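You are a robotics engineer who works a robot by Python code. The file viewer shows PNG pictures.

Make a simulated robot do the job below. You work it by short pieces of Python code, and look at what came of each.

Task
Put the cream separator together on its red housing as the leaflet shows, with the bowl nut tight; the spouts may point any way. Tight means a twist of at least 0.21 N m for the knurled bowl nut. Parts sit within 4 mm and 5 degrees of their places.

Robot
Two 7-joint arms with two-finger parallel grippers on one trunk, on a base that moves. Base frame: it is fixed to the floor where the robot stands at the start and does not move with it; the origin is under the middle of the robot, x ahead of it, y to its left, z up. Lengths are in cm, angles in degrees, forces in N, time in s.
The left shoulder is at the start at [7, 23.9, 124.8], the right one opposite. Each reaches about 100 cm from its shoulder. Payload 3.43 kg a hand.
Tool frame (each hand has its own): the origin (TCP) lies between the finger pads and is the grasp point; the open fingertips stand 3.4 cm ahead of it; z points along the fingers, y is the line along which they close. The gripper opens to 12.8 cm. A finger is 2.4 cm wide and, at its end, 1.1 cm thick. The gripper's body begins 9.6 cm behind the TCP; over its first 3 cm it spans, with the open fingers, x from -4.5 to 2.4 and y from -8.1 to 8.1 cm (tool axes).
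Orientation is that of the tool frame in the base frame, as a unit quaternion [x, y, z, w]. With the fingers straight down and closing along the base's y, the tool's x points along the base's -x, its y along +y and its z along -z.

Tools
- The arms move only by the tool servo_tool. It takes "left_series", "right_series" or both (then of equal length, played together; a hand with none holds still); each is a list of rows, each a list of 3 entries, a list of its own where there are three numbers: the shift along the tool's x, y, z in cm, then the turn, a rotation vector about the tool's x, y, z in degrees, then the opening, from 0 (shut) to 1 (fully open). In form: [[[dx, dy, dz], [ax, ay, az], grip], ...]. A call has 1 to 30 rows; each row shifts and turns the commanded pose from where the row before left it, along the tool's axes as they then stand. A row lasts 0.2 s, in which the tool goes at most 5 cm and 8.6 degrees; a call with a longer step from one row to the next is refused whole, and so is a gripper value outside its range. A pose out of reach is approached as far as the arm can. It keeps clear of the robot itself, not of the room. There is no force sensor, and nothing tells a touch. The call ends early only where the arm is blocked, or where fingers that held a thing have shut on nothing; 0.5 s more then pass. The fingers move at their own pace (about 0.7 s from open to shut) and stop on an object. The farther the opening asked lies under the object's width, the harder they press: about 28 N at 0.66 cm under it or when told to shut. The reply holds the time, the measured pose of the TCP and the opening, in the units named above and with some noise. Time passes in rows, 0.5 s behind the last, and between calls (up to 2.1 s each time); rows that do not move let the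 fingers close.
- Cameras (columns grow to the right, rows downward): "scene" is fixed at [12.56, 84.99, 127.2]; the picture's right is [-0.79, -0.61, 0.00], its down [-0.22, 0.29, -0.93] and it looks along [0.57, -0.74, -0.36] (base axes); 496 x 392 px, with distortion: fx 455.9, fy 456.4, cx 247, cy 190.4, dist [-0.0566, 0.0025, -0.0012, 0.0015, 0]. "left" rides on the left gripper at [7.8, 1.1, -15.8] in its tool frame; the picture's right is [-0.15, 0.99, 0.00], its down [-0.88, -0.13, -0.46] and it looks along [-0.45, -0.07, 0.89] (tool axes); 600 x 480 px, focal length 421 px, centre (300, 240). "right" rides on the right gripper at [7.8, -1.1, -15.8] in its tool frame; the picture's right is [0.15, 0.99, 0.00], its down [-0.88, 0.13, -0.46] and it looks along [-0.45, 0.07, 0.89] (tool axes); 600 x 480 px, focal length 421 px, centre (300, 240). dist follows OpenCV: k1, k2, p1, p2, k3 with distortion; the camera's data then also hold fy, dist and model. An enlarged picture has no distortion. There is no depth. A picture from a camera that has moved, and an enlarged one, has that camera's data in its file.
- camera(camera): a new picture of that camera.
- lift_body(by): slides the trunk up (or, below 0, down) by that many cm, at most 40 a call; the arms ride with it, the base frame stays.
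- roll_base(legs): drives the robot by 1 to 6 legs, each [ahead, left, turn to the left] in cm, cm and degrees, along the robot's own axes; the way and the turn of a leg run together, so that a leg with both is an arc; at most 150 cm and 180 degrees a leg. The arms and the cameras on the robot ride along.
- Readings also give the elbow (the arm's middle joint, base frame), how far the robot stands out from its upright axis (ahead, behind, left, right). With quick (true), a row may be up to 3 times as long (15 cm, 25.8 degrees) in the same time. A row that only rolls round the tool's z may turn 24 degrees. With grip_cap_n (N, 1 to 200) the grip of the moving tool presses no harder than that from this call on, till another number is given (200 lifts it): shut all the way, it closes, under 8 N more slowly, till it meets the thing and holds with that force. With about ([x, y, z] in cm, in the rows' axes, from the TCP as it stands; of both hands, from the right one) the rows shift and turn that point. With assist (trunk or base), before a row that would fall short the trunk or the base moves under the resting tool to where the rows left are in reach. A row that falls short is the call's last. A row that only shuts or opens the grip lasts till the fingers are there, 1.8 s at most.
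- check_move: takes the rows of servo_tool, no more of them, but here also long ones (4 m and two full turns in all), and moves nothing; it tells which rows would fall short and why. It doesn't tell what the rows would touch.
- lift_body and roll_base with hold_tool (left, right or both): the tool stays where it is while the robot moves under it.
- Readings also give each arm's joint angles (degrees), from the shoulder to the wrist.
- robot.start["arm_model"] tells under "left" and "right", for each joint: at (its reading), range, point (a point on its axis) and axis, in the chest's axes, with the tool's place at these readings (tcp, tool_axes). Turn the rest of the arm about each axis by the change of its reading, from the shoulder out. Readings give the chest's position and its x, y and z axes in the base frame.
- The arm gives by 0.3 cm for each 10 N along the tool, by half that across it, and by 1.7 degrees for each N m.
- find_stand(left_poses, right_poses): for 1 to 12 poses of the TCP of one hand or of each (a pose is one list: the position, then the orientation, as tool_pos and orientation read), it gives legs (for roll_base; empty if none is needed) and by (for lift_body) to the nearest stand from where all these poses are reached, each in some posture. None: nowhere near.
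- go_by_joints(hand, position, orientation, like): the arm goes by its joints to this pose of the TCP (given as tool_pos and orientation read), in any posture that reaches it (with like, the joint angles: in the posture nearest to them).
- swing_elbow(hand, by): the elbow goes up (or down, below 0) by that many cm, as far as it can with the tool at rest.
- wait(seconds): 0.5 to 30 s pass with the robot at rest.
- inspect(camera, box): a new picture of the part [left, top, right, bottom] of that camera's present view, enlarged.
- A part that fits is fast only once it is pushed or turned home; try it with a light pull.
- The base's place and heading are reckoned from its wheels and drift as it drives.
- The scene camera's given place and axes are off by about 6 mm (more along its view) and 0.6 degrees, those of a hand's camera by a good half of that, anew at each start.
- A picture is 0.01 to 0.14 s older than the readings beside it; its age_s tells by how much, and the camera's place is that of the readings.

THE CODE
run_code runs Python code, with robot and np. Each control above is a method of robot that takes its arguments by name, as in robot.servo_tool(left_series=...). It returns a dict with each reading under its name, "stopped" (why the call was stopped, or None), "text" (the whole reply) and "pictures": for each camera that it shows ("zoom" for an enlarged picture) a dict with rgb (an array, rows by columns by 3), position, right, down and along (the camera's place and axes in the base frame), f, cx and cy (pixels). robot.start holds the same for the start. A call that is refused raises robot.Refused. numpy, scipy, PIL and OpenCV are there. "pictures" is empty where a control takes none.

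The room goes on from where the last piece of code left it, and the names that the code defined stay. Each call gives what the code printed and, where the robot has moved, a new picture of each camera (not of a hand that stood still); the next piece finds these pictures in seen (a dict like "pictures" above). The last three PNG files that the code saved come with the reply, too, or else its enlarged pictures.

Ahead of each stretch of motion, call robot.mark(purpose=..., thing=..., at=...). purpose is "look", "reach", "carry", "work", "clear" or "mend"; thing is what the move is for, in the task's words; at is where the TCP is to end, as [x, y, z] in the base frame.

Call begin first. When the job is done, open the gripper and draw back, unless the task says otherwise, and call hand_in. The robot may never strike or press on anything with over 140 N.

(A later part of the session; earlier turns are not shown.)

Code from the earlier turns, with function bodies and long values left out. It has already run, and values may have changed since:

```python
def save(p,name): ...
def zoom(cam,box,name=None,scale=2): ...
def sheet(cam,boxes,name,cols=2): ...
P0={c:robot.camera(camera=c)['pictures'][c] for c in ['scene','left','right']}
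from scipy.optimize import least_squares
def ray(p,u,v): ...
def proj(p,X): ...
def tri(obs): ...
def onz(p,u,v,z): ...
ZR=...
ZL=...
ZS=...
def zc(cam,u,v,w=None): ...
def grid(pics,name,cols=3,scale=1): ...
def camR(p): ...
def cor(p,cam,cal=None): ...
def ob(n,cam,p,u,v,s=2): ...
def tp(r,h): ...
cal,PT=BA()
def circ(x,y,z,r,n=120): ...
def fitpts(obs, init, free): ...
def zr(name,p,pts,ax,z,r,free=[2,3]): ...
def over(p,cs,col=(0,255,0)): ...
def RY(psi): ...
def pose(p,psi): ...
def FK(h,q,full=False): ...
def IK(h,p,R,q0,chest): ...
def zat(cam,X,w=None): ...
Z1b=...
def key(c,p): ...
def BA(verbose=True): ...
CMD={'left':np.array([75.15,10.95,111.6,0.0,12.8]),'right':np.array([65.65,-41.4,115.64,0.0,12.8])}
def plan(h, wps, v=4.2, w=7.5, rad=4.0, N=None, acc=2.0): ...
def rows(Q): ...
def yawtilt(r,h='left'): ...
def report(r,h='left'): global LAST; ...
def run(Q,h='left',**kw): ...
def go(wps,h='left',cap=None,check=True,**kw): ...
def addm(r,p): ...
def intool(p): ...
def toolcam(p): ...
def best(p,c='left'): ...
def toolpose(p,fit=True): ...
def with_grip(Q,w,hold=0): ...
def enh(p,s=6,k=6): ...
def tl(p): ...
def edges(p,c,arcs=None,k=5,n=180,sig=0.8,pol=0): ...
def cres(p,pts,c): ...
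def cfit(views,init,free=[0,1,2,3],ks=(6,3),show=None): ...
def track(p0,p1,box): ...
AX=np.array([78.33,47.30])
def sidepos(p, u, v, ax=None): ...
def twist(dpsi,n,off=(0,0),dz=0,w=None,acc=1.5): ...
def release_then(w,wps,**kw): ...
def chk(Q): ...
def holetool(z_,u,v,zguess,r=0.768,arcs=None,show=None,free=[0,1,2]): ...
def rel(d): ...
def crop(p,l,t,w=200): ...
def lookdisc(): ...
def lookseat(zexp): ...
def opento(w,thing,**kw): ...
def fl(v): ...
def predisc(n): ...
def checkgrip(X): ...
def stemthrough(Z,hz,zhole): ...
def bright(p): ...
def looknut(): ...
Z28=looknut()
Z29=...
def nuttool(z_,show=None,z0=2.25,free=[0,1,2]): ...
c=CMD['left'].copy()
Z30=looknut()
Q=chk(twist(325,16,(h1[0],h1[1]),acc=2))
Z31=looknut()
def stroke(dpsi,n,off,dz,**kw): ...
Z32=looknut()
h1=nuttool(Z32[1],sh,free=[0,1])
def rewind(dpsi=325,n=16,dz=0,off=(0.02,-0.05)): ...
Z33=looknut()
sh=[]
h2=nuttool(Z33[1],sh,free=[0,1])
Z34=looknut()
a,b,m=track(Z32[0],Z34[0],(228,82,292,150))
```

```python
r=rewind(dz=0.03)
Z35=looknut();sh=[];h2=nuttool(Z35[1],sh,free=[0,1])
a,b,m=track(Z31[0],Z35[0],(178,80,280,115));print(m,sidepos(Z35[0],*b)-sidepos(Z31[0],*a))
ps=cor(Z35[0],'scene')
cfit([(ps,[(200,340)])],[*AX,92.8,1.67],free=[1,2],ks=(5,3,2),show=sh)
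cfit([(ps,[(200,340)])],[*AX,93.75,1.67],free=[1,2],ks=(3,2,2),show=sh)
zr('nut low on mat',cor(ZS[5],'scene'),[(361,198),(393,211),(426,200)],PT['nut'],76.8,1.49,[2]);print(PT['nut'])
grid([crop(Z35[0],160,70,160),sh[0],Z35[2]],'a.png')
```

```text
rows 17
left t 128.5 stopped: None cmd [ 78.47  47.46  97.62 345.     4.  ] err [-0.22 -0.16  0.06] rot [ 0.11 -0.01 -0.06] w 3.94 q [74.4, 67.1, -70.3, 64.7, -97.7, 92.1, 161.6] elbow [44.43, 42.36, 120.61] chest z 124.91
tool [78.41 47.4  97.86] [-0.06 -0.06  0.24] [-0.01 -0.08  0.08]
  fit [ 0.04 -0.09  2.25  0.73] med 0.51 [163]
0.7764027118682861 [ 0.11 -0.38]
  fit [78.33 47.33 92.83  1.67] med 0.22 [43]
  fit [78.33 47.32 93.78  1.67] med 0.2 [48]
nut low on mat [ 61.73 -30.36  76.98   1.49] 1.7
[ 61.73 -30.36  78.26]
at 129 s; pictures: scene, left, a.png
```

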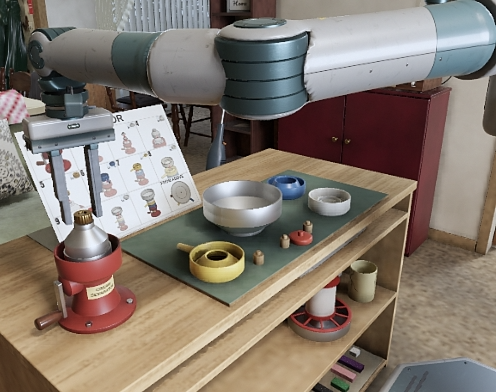

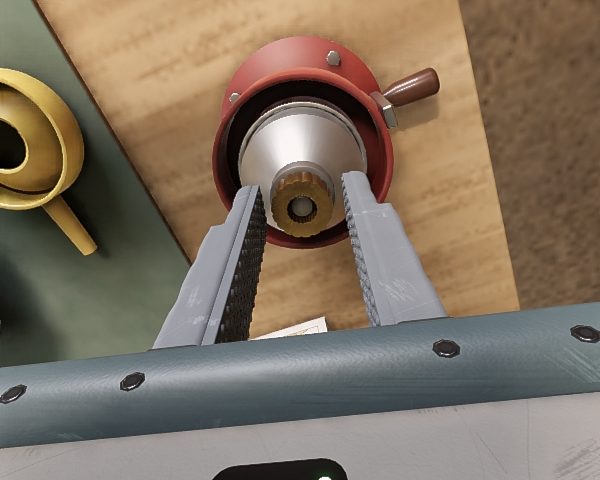

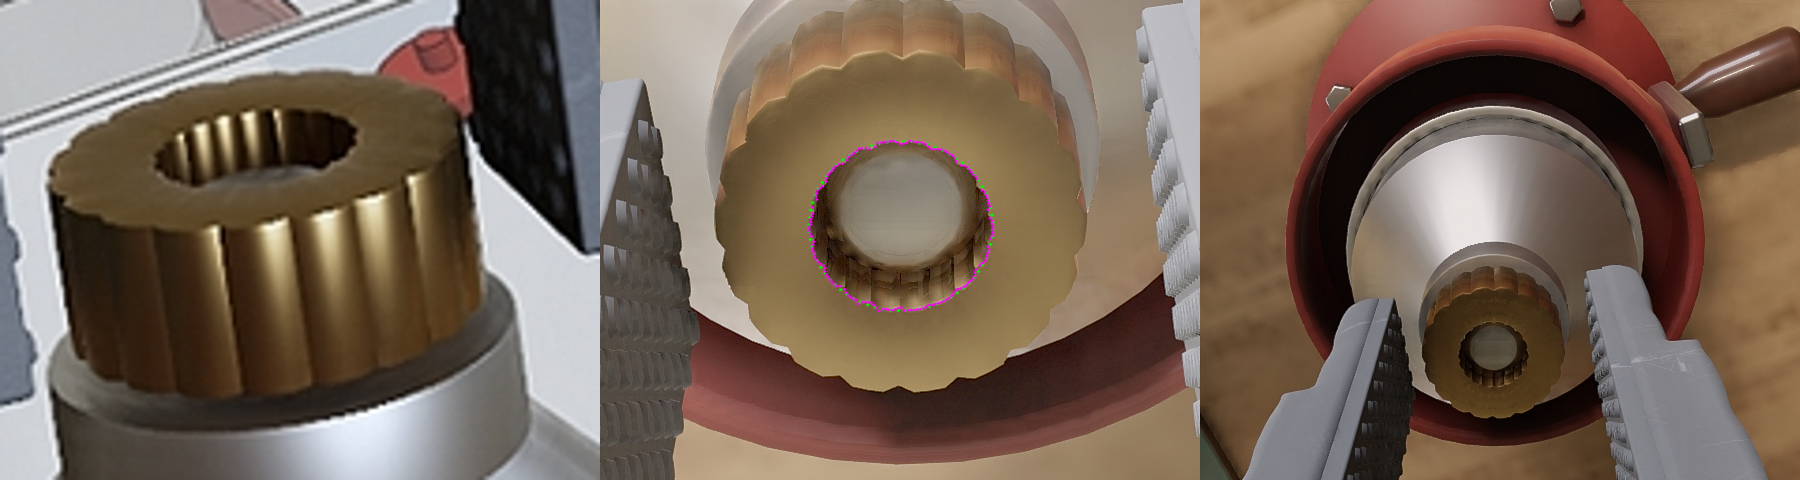

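```python
def ribphase(z_,h):
    tc=toolcam(z_);tc['rgb']=bright(z_);e=edges(tc,[h[0],h[1],h[2],1.47],[(215,325)],9,n=720)
    X=np.array([onz(tc,u,v,h[2]) for u,v in e]);a=np.arctan2(X[:,1]-h[1],X[:,0]-h[0]);rr=np.hypot(X[:,1]-h[1],X[:,0]-h[0])
    A=np.c_[np.ones_like(a),np.cos(a),np.sin(a),np.cos(20*a),np.sin(20*a)];s=least_squares(lambda x:A@x-rr,[1.47,0,0,0,0],loss='soft_l1',f_scale=.01).x
    return round(float(np.degrees(np.arctan2(s[4],s[3]))/20%18),1),round(float(np.hypot(s[3],s[4])),3)
for z_ in[Z31,Z32,Z33,Z34,Z35]: print(ribphase(z_[1],nuttool(z_[1],free=[0,1])))
r=stroke(-325,18,(h2[0],h2[1]),-0.18)
Z36=looknut();print(ribphase(Z36[1],nuttool(Z36[1],free=[0,1])))
a,b,m=track(Z34[0],Z36[0],(230,88,292,155));print(m,sidepos(Z36[0],*b)-sidepos(Z34[0],*a))
```

```text
fit [ 0.06 -0.03  2.25  0.73] med 0.99 [174]
(9.7, 0.013)
  fit [ 0.09 -0.01  2.25  0.73] med 0.77 [171]
(8.2, 0.011)
  fit [ 0.02 -0.09  2.25  0.73] med 0.73 [170]
(12.9, 0.013)
  fit [ 0.03 -0.02  2.25  0.73] med 1.0 [172]
(14.5, 0.014)
  fit [ 0.04 -0.09  2.25  0.73] med 0.51 [163]
(0.4, 0.021)
rows 19
left t 133.5 stopped: None cmd [78.41 47.48 97.44 20.    0.  ] err [-0.24 -0.11  0.07] rot [-0.34 -0.06  0.04] w 2.93 q [77.4, 67.7, -75.6, 64.9, -95.2, 90.3, -163.2] elbow [44.41, 42.43, 120.99] chest z 124.76
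tool [78.35 47.33 97.54] [-0.06 -0.15  0.1 ] [-0.25 -0.24  0.1 ]
  fit [ 0.01 -0.01  2.25  0.73] med 0.79 [173]
(6.3, 0.017)
0.779582679271698 [-0.14 -0.15]
at 134 s; pictures: scene, left, a.png
```

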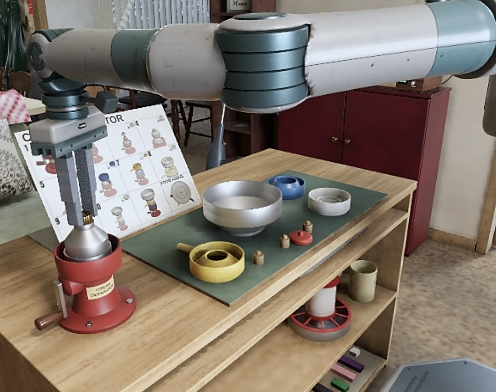

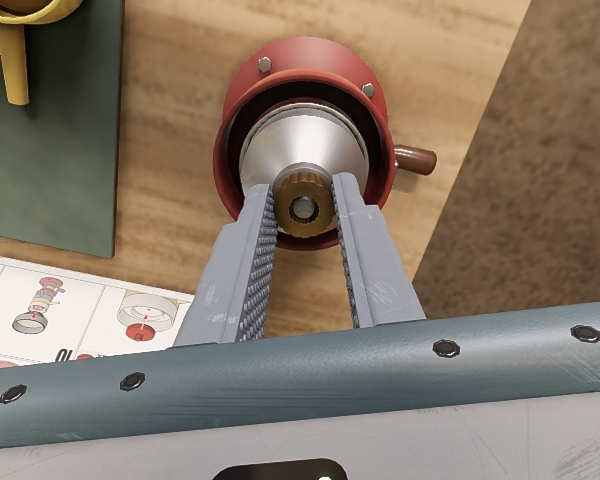

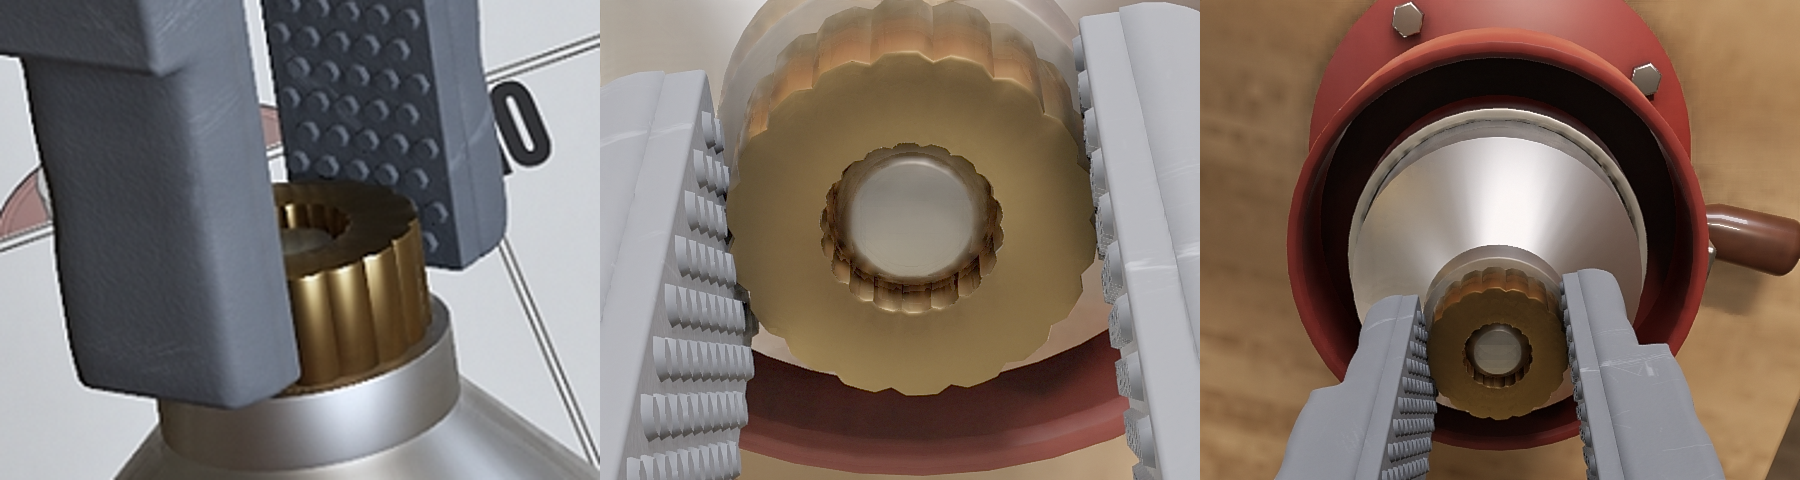

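```python
r=rewind(205,11,dz=0.05)
Z37=looknut();sh=[];h2=nuttool(Z37[1],sh,free=[0,1]);print(ribphase(Z37[1],h2));assert np.linalg.norm(h2[:2])<0.3
c=CMD['left'].copy();c1=c.copy();c1[:3]=rel([h2[0]-.03,h2[1]+.02,0]);CMD['left']=c1.copy();CMD['left'][4]=0
Q=np.vstack([c,c1,twist(-63,7,(0.03,-0.02),dz=-0.03)]);CMD['left']=c;r=run(chk(Q))
Z38=looknut();print(ribphase(Z38[1],nuttool(Z38[1],free=[0,1])))
grid([crop(Z37[0],110,20,250),bright(Z37[1]),Z37[2],crop(Z38[0],160,70,160),bright(Z38[1]),Z38[2]],'a.png')
```

```text
rows 12
left t 136.7 stopped: None cmd [ 78.43  47.38  97.49 225.     4.  ] err [-0.23  0.08  0.14] rot [-0.15  0.06  0.03] w 4.02 q [75.1, 67.3, -71.8, 64.7, -96.8, 91.5, 41.6] elbow [44.59, 42.41, 120.9] chest z 124.87
tool [78.33 47.29 97.77] [-0.1  -0.09  0.28] [-0.3   0.18  0.17]
  fit [0.12 0.12 2.25 0.73] med 0.78 [157]
(8.9, 0.018)
rows 9
left t 139.5 stopped: None cmd [ 78.56  47.37  97.46 162.     0.  ] err [-0.19 -0.03  0.06] rot [-0.21  0.15 -0.06] w 2.9 q [77.0, 67.3, -74.9, 64.4, -95.5, 90.6, -21.4] elbow [44.91, 42.03, 121.27] chest z 124.79
tool [78.35 47.19 97.58] [-0.21 -0.18  0.12] [-0.33  0.19  0.02]
  fit [ 0.02 -0.01  2.25  0.73] med 0.76 [165]
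(9.8, 0.018)
at 139 s; pictures: scene, left, a.png
```

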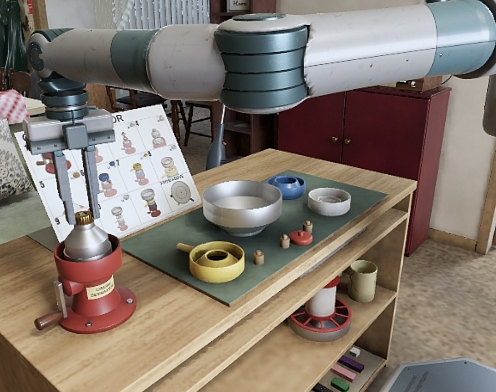

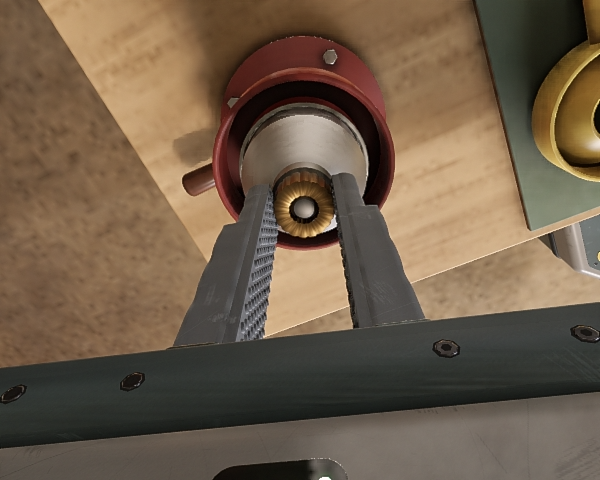

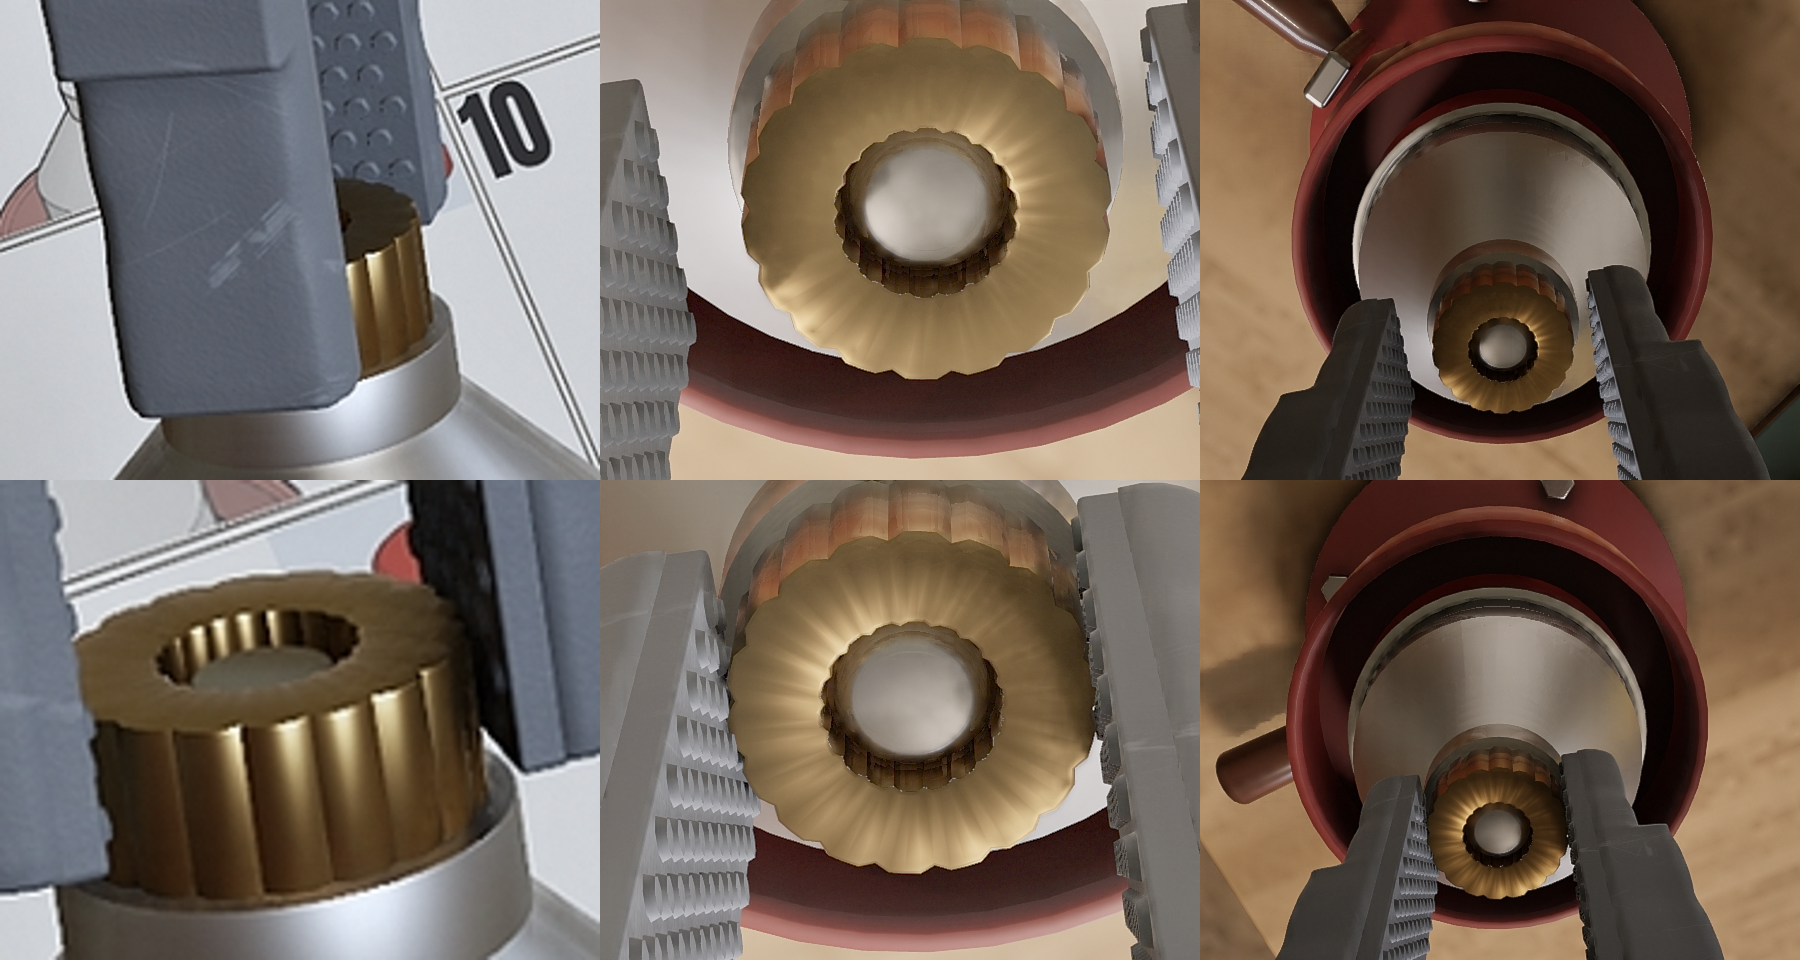

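```python
r=run(chk(twist(-45,7,(0.02,-0.01),dz=-0.02)))
Z39=looknut();print(ribphase(Z39[1],nuttool(Z39[1],free=[0,1])))
F39=robot.camera(camera='left')['pictures']['left']
grid([crop(Z39[0],160,70,160),bright(Z39[1]),zoom('scene',[25,220,155,340])],'a.png')
```

```text
rows 7
left t 141.5 stopped: None cmd [ 78.57  47.39  97.44 117.     0.  ] err [-0.19 -0.05  0.08] rot [-0.14  0.22  0.23] w 2.92 q [77.0, 67.2, -74.9, 64.4, -95.8, 90.7, -66.1] elbow [44.91, 42.03, 121.27] chest z 124.79
tool [78.48 47.27 97.56] [-0.09 -0.12  0.12] [0.03 0.17 0.38]
  fit [ 0.03 -0.01  2.25  0.73] med 0.51 [164]
(6.4, 0.015)
at 142 s; pictures: scene, left, a.png
```

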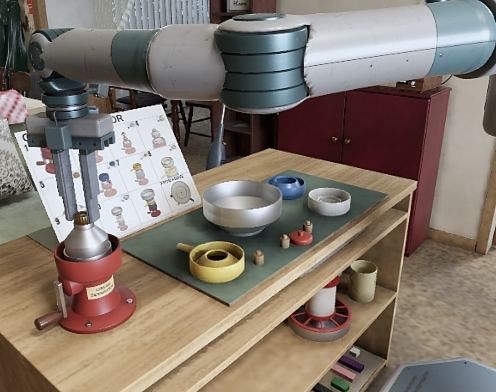

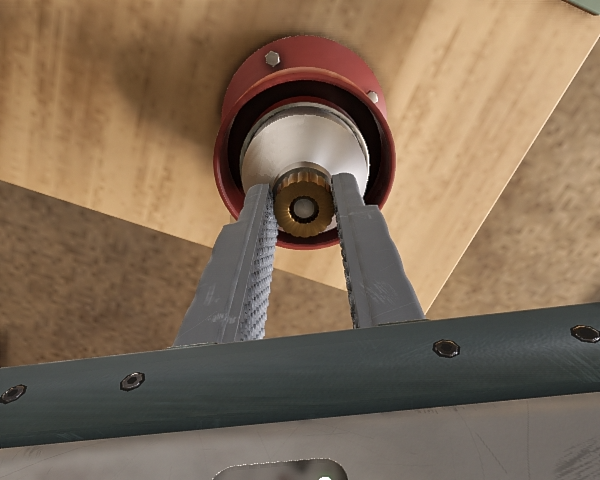

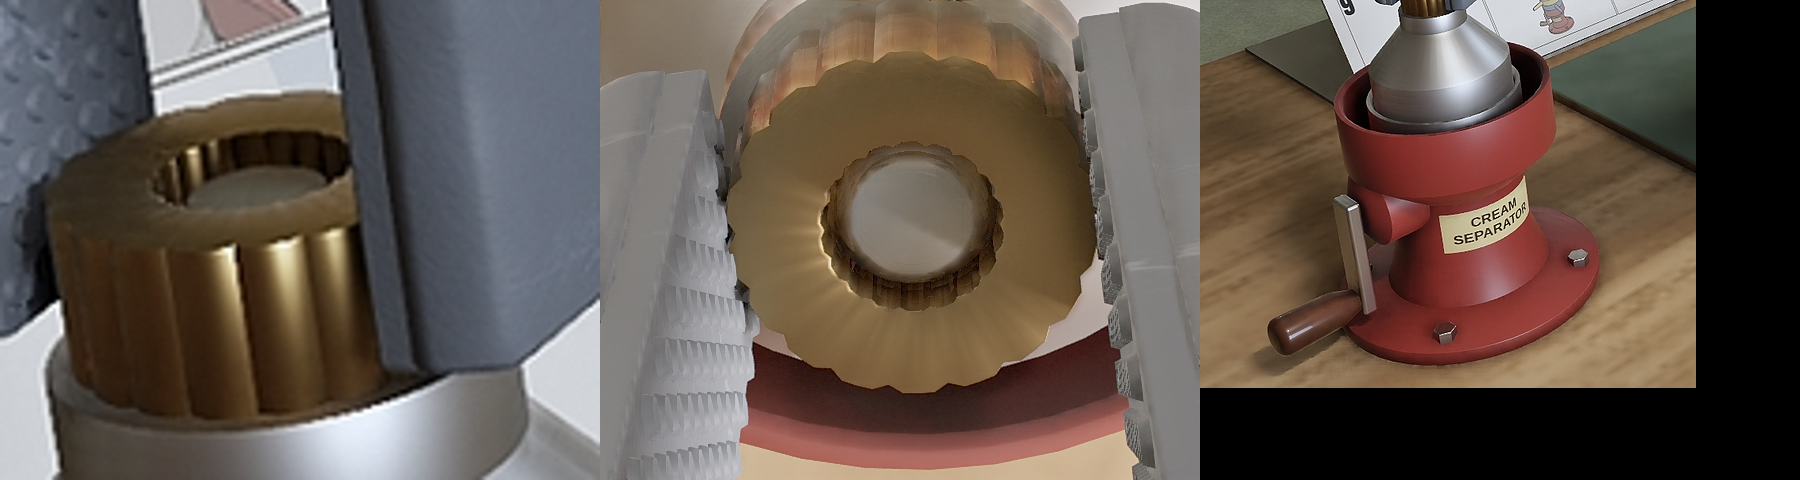

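```python
r=run(chk(twist(-13,4,(0.02,-0.01))))
Z40=looknut();print(ribphase(Z40[1],nuttool(Z40[1],free=[0,1])))
F40=robot.camera(camera='left')['pictures']['left']
grid([crop(Z39[0],160,70,160),crop(Z40[0],160,70,160),bright(Z40[1])],'a.png')
```

```text
rows 4
left t 142.7 stopped: None cmd [ 78.57  47.39  97.44 104.     0.  ] err [-0.2   0.11  0.17] rot [-0.13  0.39  0.13] w 2.92 q [77.1, 67.0, -74.9, 63.9, -95.8, 91.0, -79.5] elbow [44.71, 42.08, 121.54] chest z 124.79
tool [78.49 47.38 97.61] [-0.08 -0.01  0.17] [0.04 0.43 0.08]
  fit [ 0.09 -0.    2.25  0.73] med 0.51 [166]
(12.1, 0.017)
at 143 s; pictures: scene, left, a.png
```

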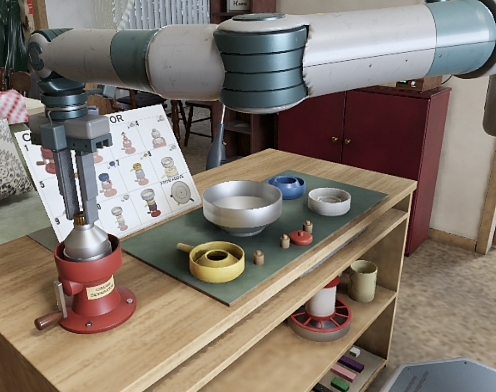

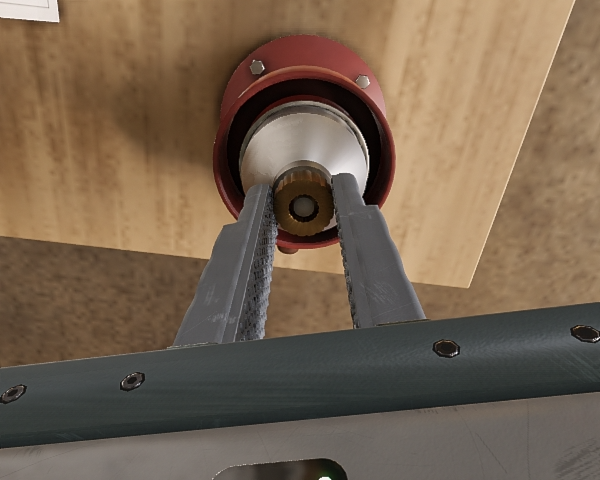

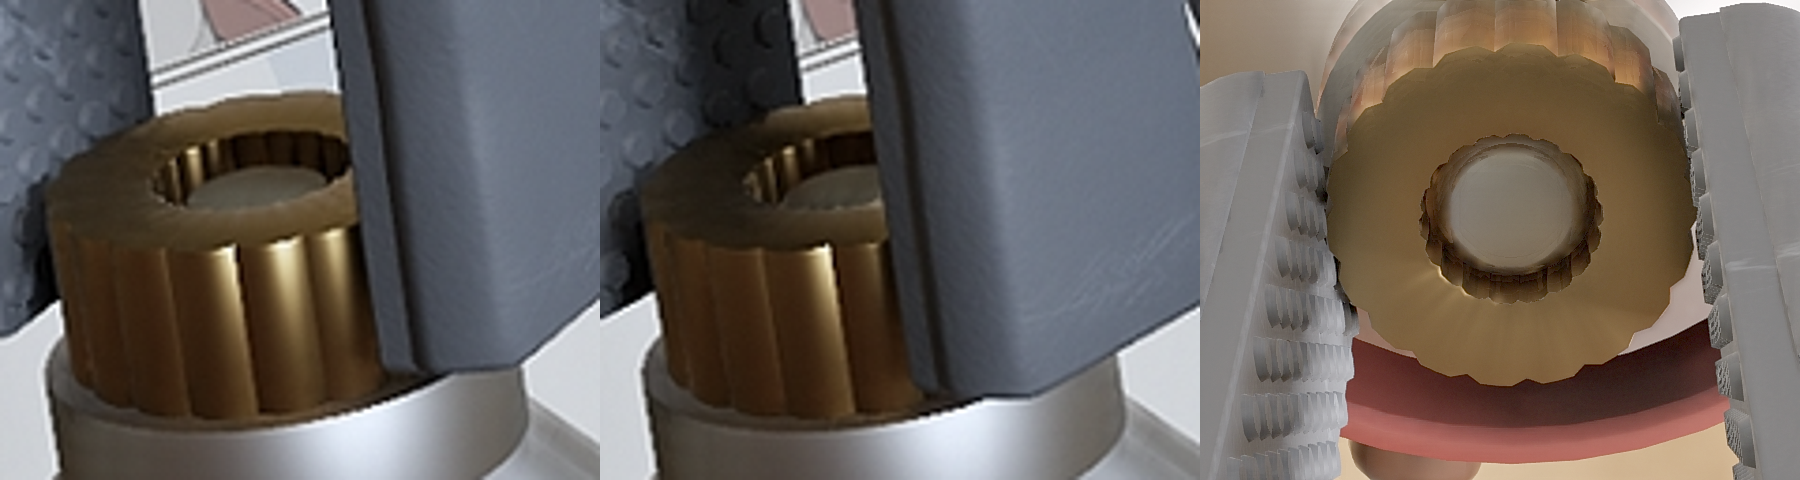

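```python
c=CMD['left'].copy();Q=np.vstack([c,c,twist(-14,5,(0.06,-0.01))]);r=run(chk(Q),grip_cap_n=200)
Z41=looknut();print(ribphase(Z41[1],nuttool(Z41[1],free=[0,1])))
F41=robot.camera(camera='left')['pictures']['left']
grid([crop(Z40[0],160,70,160),crop(Z41[0],160,70,160),bright(Z41[1])],'a.png')
```

```text
rows 7
left t 144.5 stopped: None cmd [78.59 47.39 97.44 90.    0.  ] err [-0.22  0.1   0.17] rot [-0.16  0.32  0.89] w 2.83 q [77.1, 66.9, -74.9, 63.9, -95.8, 91.0, -92.8] elbow [44.71, 42.08, 121.54] chest z 124.79
tool [78.38 47.28 97.57] [-0.2  -0.11  0.13] [-0.    0.43  0.81]
  fit [ 0.1  -0.01  2.25  0.73] med 0.51 [169]
(5.1, 0.019)
at 145 s; pictures: scene, left, a.png
```

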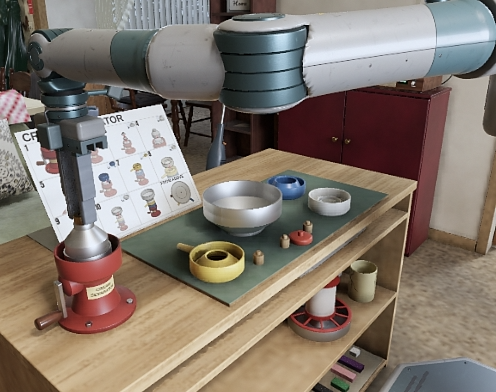

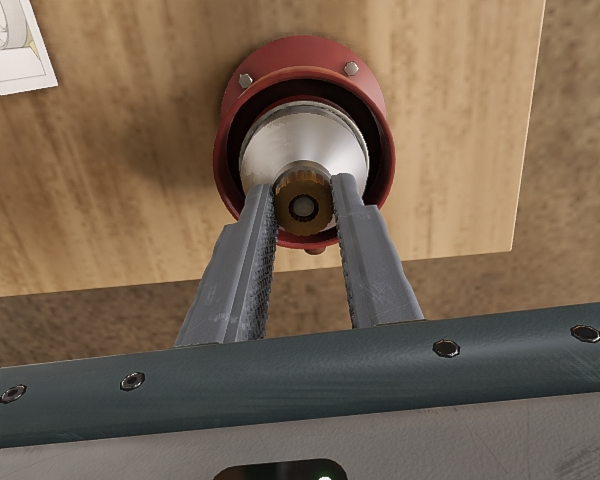

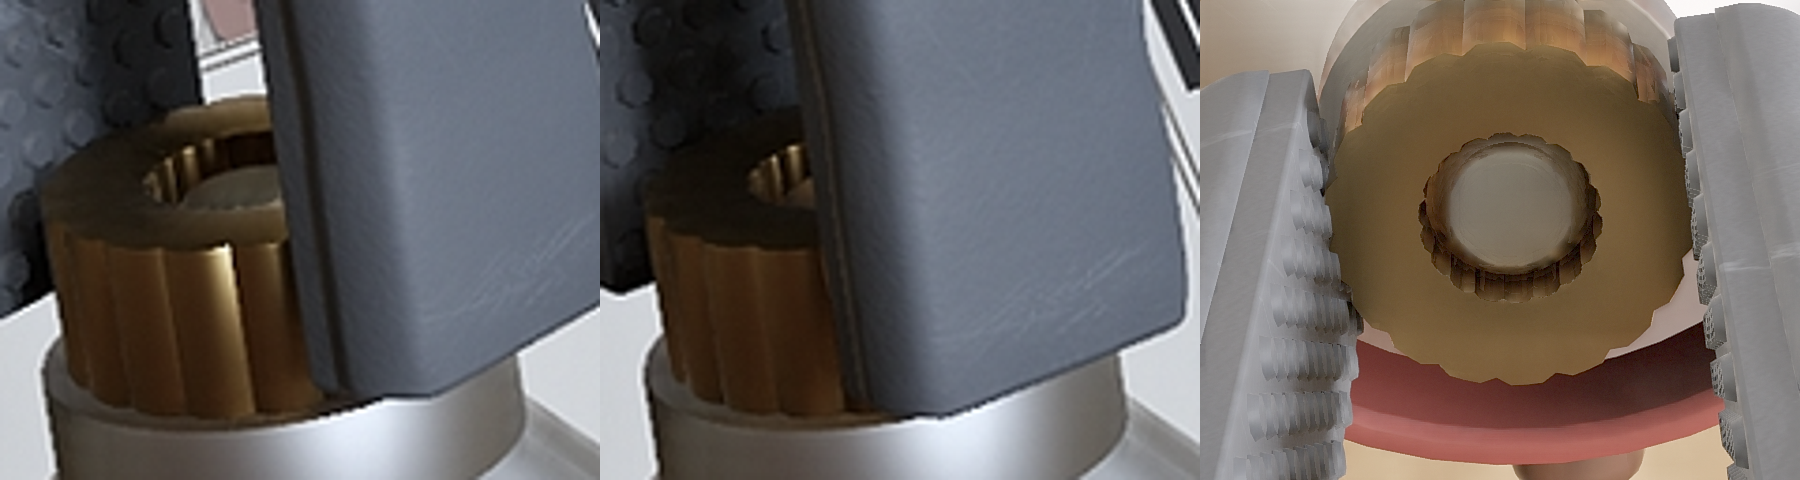

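```python
r=opento(4.6,'bowl nut')
Z42=looknut();print(ribphase(Z42[1],nuttool(Z42[1],free=[0,1])))
sh=[];zb=zoom('scene',[250,150,332,214]);ps=cor(zb,'scene')
BL=cfit([(ps,None),(best(Z1b[4]),None)],[81.7,-20.2,80.9,2.9],ks=(10,6,3,2),show=sh)
BLr=cfit([(ps,[(0,180)]),(best(Z1b[4]),[(140,310)])],[BL[0],BL[1],80.55,5.6],free=[2,3],ks=(5,3,2),show=sh)
p=best(ZR[3],'right');tip=onz(p,563,246,78.3);print('pipe',tip,np.degrees(np.arctan2(*(tip[:2]-BL[:2])[::-1])))
grid(sh,'a.png',2)
```

```text
left t 145.3 stopped: None cmd [78.59 47.39 97.44 90.    4.6 ] err [-0.06 -0.05 -0.03] rot [ 0.16  0.32 -0.16] w 4.64 q [77.1, 67.1, -74.9, 64.4, -96.0, 90.7, -93.3] elbow [44.69, 42.16, 121.34] chest z 124.79
tool [78.47 47.37 97.49] [-0.12 -0.02  0.05] [ 0.26  0.16 -0.01]
  fit [0.07 0.15 2.25 0.73] med 0.74 [170]
(3.1, 0.017)
  fit [ 81.68 -20.05  80.97   2.91] med 0.26 [178, 180]
  fit [ 81.68 -20.05  80.55   5.59] med 0.25 [70, 85]
pipe [81.05 -5.89 78.3 ] 92.55508201314568
at 145 s; pictures: scene, left, a.png
```

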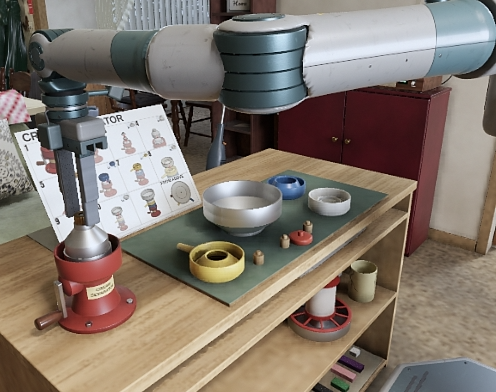

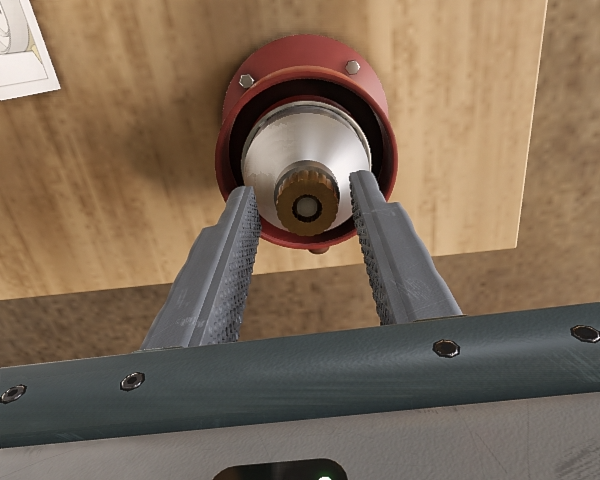

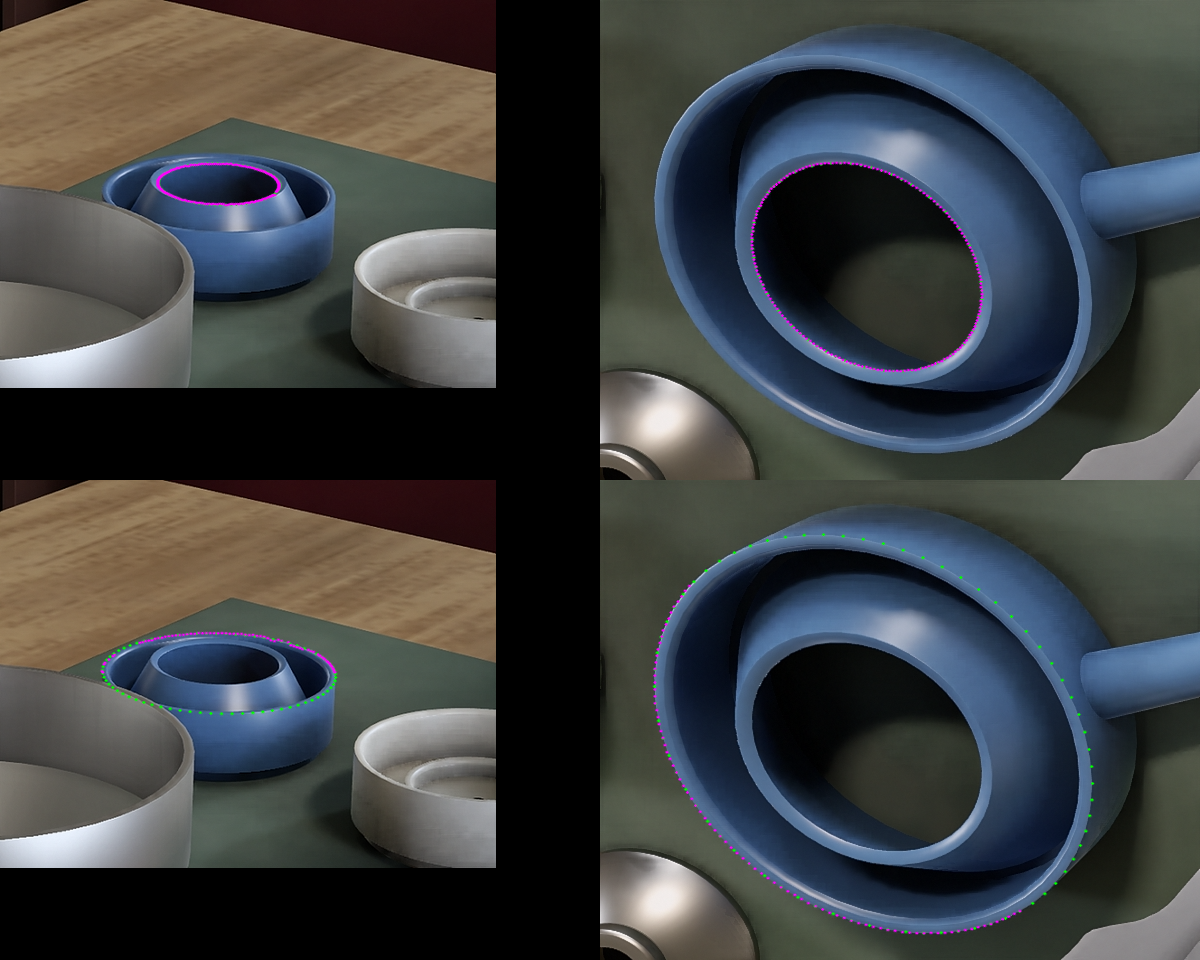

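```python
d=BL[:3];robot.mark(purpose='reach',thing='blue spout',at=fl([d[0],d[1],81.6]))
c=CMD['left'].copy()
Q=plan('left',[[c[0],c[1],103,90,6,4.5],[d[0]+.15,d[1]+.08,93,100,12.8,4.8],[d[0]+.15,d[1]+.08,85.3,100,12.8,2.5]],rad=[2.5,4]);r=run(chk(Q))
def prering(d,rr,w=330):
    Z=[zat('scene',d),zat('left',d,w),zoom('scene',[45,205,127,269])];t,R=tl(Z[1]);sh=[]
    tc=toolcam(Z[1]);e=R.T@(d-t);print('expected',e)
    hc=cfit([(tc,None,1)],[*e,rr],free=[0,1],ks=(10,5,3));hc=cfit([(tc,None,1)],hc,free=[0,1,2],ks=(3,2),show=sh)
    grid([Z[0],sh[0],Z[2]],'a.png');return Z,hc
Z43,hc=prering(d,2.91)
```

```text
rows 20
left t 150.3 stopped: None cmd [ 81.83 -19.97  85.3  100.    12.8 ] err [-0.4 -0.1  0.1] rot [ 0.06  0.25 -0.02] w 12.63 q [71.1, 12.7, -84.5, 80.9, -108.4, 88.1, -12.2] elbow [65.49, 9.94, 111.29] chest z 124.92
tool [ 81.57 -20.11  85.46] [-0.26 -0.15  0.16] [0.14 0.12 0.06]
expected [-0.03 -0.12  4.49]
  fit [-0.02 -0.16  4.49  2.91] med 0.49 [180]
  fit [-0.05 -0.16  4.58  2.91] med 0.23 [180]
at 150 s; pictures: scene, left, a.png
```

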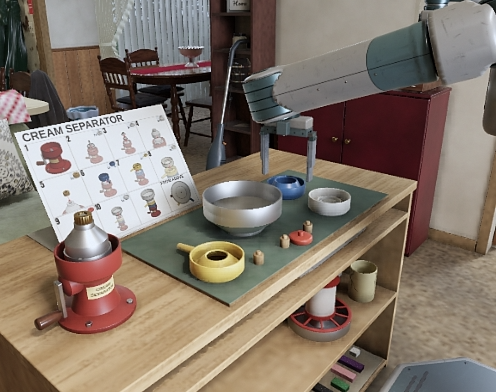

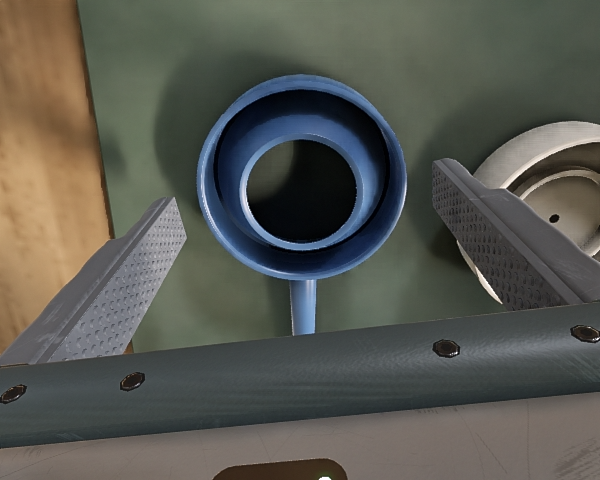

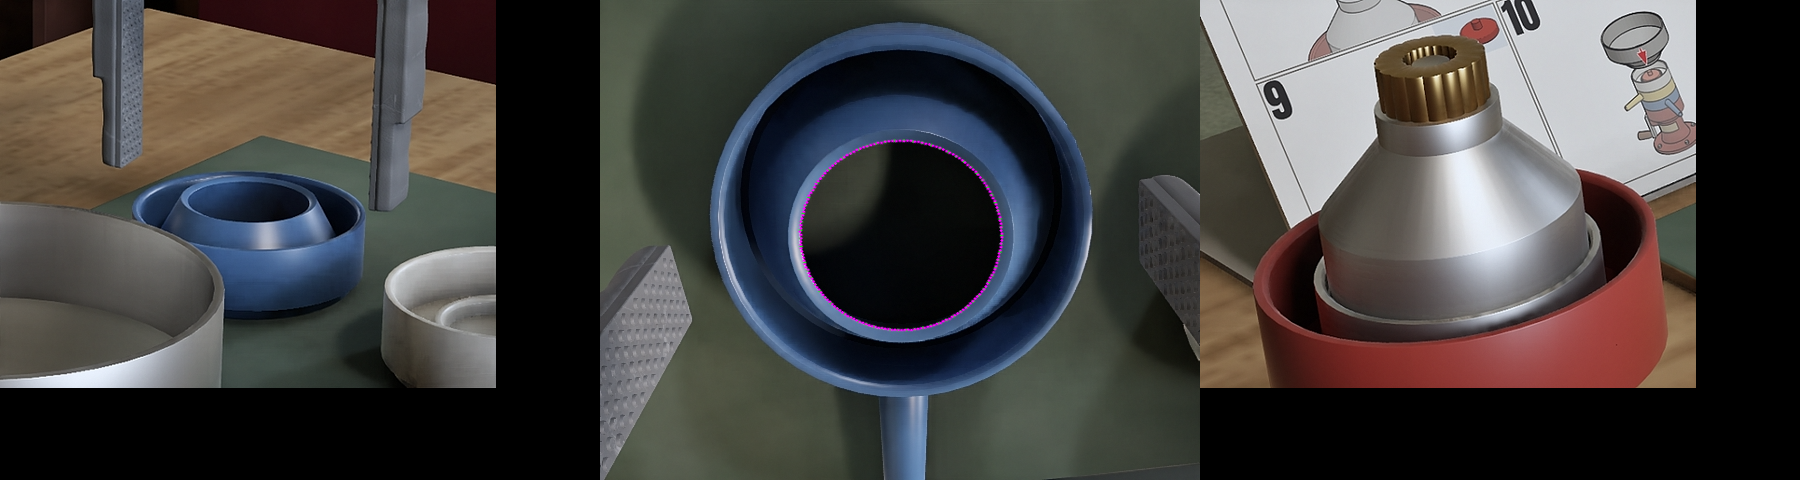

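```python
g=rel([-0.04,-0.15,3.9]);c=CMD['left'].copy()
r=run(with_grip(plan('left',[[g[0],g[1],c[2]-1.3,100,12.8,1.2],[*g,100,12.8,1.5]],rad=.5),0),grip_cap_n=20)
def ringtool(z0,rr,show=None,w=380,pol=1,arcs=None):
    z_=zc('left',302,225,w);tc=toolcam(z_);hc=cfit([(tc,arcs,pol)],[0,0,z0,rr],free=[0,1],ks=(10,5,3));return cfit([(tc,arcs,pol)],hc,free=[0,1,2],ks=(3,2),show=show)
hc=ringtool(0.63,2.91)
assert 10.8<r['left_width']<11.4 and abs(hc[2]-0.65)<0.3
robot.mark(purpose='carry',thing='blue spout',at=[78.33,47.3,93.0])
c=CMD['left'].copy();T=np.array([78.43,47.36])-(RY(135)@[hc[0],hc[1],0])[:2]
Q=plan('left',[[c[0],c[1],101,100,0,4.5],[*T,105,135,0,4.8],[*T,94.6,135,0,2.0]],rad=[7,2.5]);r=run(chk(Q))
Z44=[zoom('scene',[40,205,132,277]),zc('left',302,225,380)];t,R=tl(Z44[1]);sh=[]
hc=ringtool(0.63,2.91,sh,pol=0);W=t+R@hc[:3];print(W)
cfit([(cor(Z44[0],'scene'),[(170,370)])],[*W,2.91],free=[1,2],ks=(6,3,2),show=sh)
grid(sh+[Z44[0]],'a.png')
```

```text
left t 153.1 stopped: None cmd [ 81.97 -19.9   81.4  100.     0.  ] err [-0.37  0.13  0.11] rot [-0.18  0.15 -0.02] w 11.07 q [68.4, 12.2, -85.9, 77.8, -110.4, 84.8, -14.0] elbow [64.76, 9.88, 109.47] chest z 124.92
  fit [ 0.12 -0.02  0.63  2.91] med 0.25 [180]
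  fit [ 0.12 -0.02  0.63  2.91] med 0.24 [180]
rows 25
left t 158.7 stopped: None cmd [ 78.33  47.43  94.6  135.     0.  ] err [-0.15  0.16 -0.03] rot [ 0.19  0.17 -0.18] w 11.07 q [72.6, 66.9, -72.6, 64.1, -96.8, 88.2, -48.7] elbow [44.7, 42.0, 119.94] chest z 124.89
tool [78.24 47.53 94.64] [-0.09  0.1   0.04] [ 0.28  0.22 -0.14]
  fit [ 0.12 -0.02  0.63  2.91] med 0.25 [180]
  fit [ 0.13 -0.02  0.62  2.91] med 0.23 [178]
[78.34 47.45 94.02]
  fit [78.34 47.37 94.11  2.91] med 0.26 [112]
at 159 s; pictures: scene, left, a.png
```

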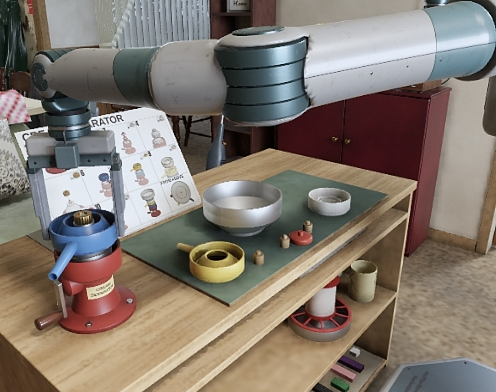

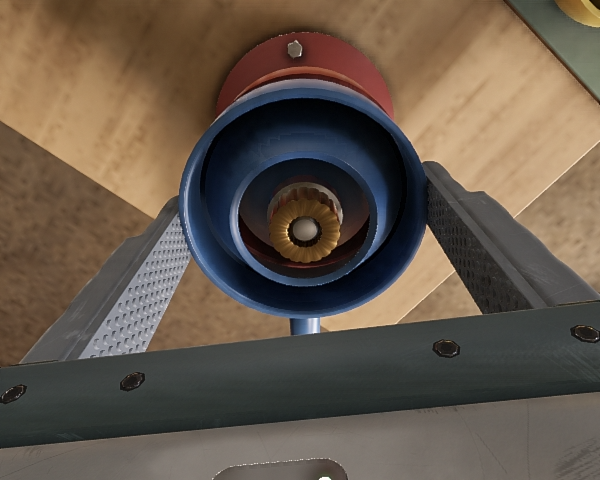

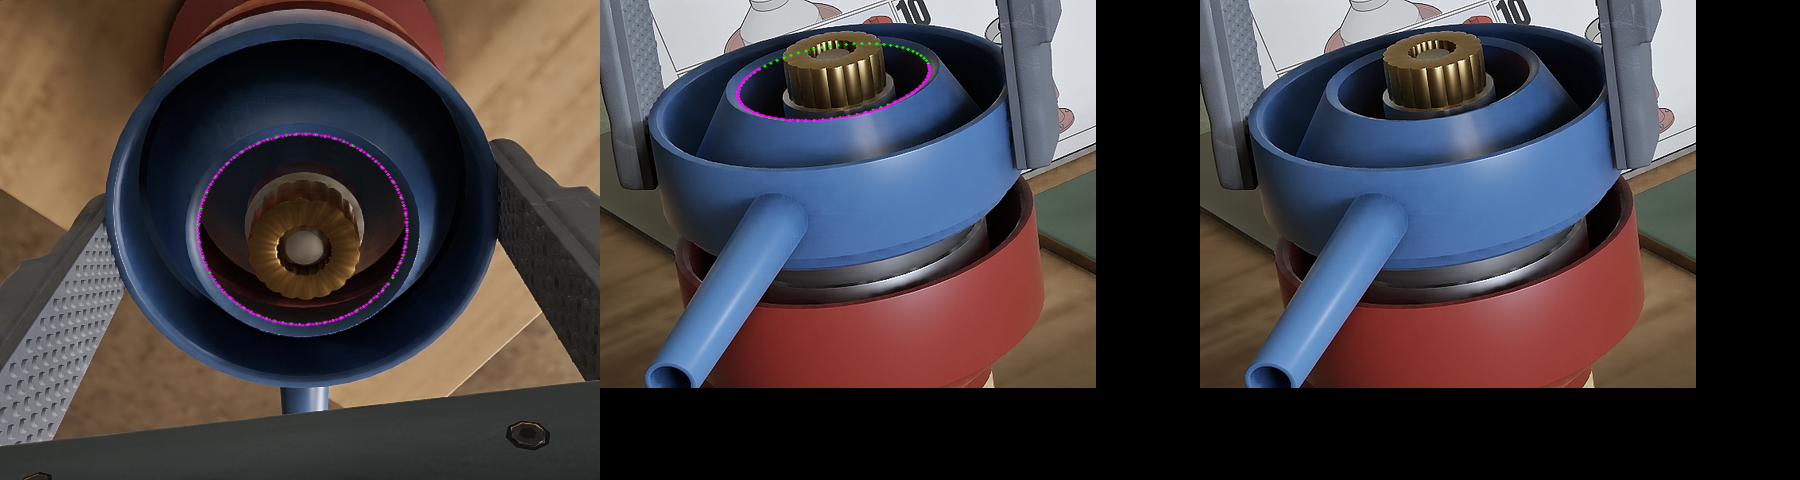

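```python
sh=[]
def nutaxis(ztool,show=None):
    z0=ztool-95.15;u,v=proj(toolcam(P0['left']),[0,0,z0])[0];return nuttool(zc('left',u,v,110),show,z0=z0,free=[0,1])
na=nutaxis(94.70,sh);print('offset',na[:2]-hc[:2],RY(135)@np.r_[na[:2]-hc[:2],0])
print('nut top',sidepos(Z43[2],229,56))
ps=cor(Z44[0],'scene')
zr('wall low',ps,[(230,257),(300,246),(360,222),(190,257)],[78.34,47.37],90.6,5.6,[2])
zr('spigot low',ps,[(230,268),(300,256),(350,237),(190,268)],[78.34,47.37],89.9,5.1,[3])
grid([sh[0],crop(Z44[0],170,160,280)],'f.png')
```

```text
fit [ 0.17  0.04 -0.45  0.73] med 1.26 [171]
offset [0.04 0.06] [-0.01 -0.07  0.  ]
nut top [ 0.02 95.16]
wall low [78.34 47.37 90.72  5.6 ] 1.6
spigot low [78.34 47.37 89.9   4.78] 1.1
at 159 s; pictures: f.png
```

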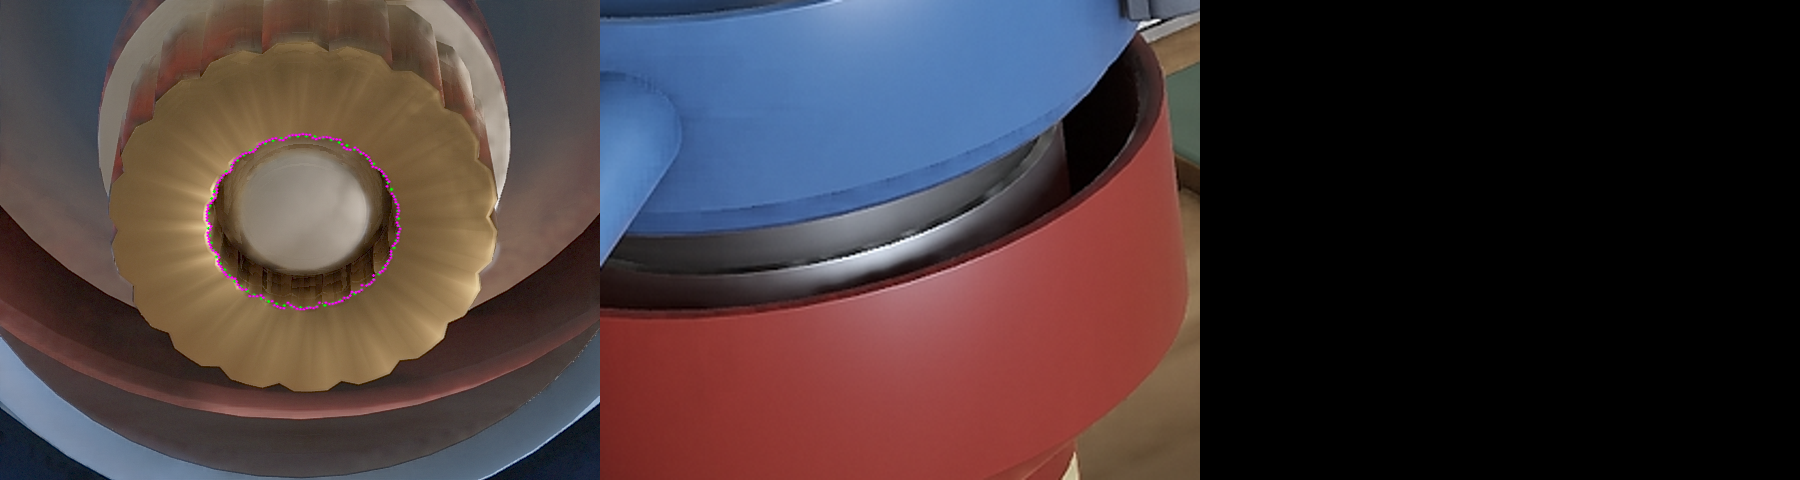

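```python
g=rel([0.03,0.06,0]);z=g[2]
r=go([[g[0],g[1],z-0.5,135,0,0.5],[g[0],g[1],z-2.05,135,0,0.5]],rad=.2)
Z45=[zoom('scene',[40,205,132,277]),zc('left',302,225,380)];t,R=tl(Z45[1]);sh=[]
hc=ringtool(0.63,2.91,sh,pol=0)
cfit([(cor(Z45[0],'scene'),[(170,370)])],[*AX,92.2,2.91],free=[1,2],ks=(6,3,2),show=sh)
zy=zoom('scene',[170,225,260,295]);print('yellow',track(ZS[1],zy,(190,125,330,210)),PT['yhole'])
p=best(ZL[2]);tip=onz(p,333,460,78.3);print('pipe',tip,np.degrees(np.arctan2(*(tip[:2]-PT['yhole'][:2])[::-1])))
grid(sh+[Z45[0]],'a.png')
```

```text
left t 160.3 stopped: None cmd [ 78.31  47.37  92.55 135.     0.  ] err [-0.14  0.17  0.35] rot [ 0.09  0.21 -0.18] w 11.07 q [70.9, 66.6, -72.8, 63.4, -96.5, 86.3, -49.1] elbow [44.71, 42.04, 119.46] chest z 124.9
tool [78.18 47.4  92.81] [-0.13  0.04  0.26] [ 0.06  0.31 -0.23]
  fit [ 0.13 -0.02  0.63  2.91] med 0.24 [154]
  fit [ 0.13 -0.02  0.61  2.91] med 0.24 [154]
  fit [78.33 47.32 92.36  2.91] med 0.41 [105]
yellow (array([260. , 167.5]), array([260.05, 167.54], dtype=float32), 0.9667807817459106) [69.12 24.25 80.15]
pipe [80.77 24.2  78.3 ] -0.2368447466829359
at 160 s; pictures: scene, left, a.png
```

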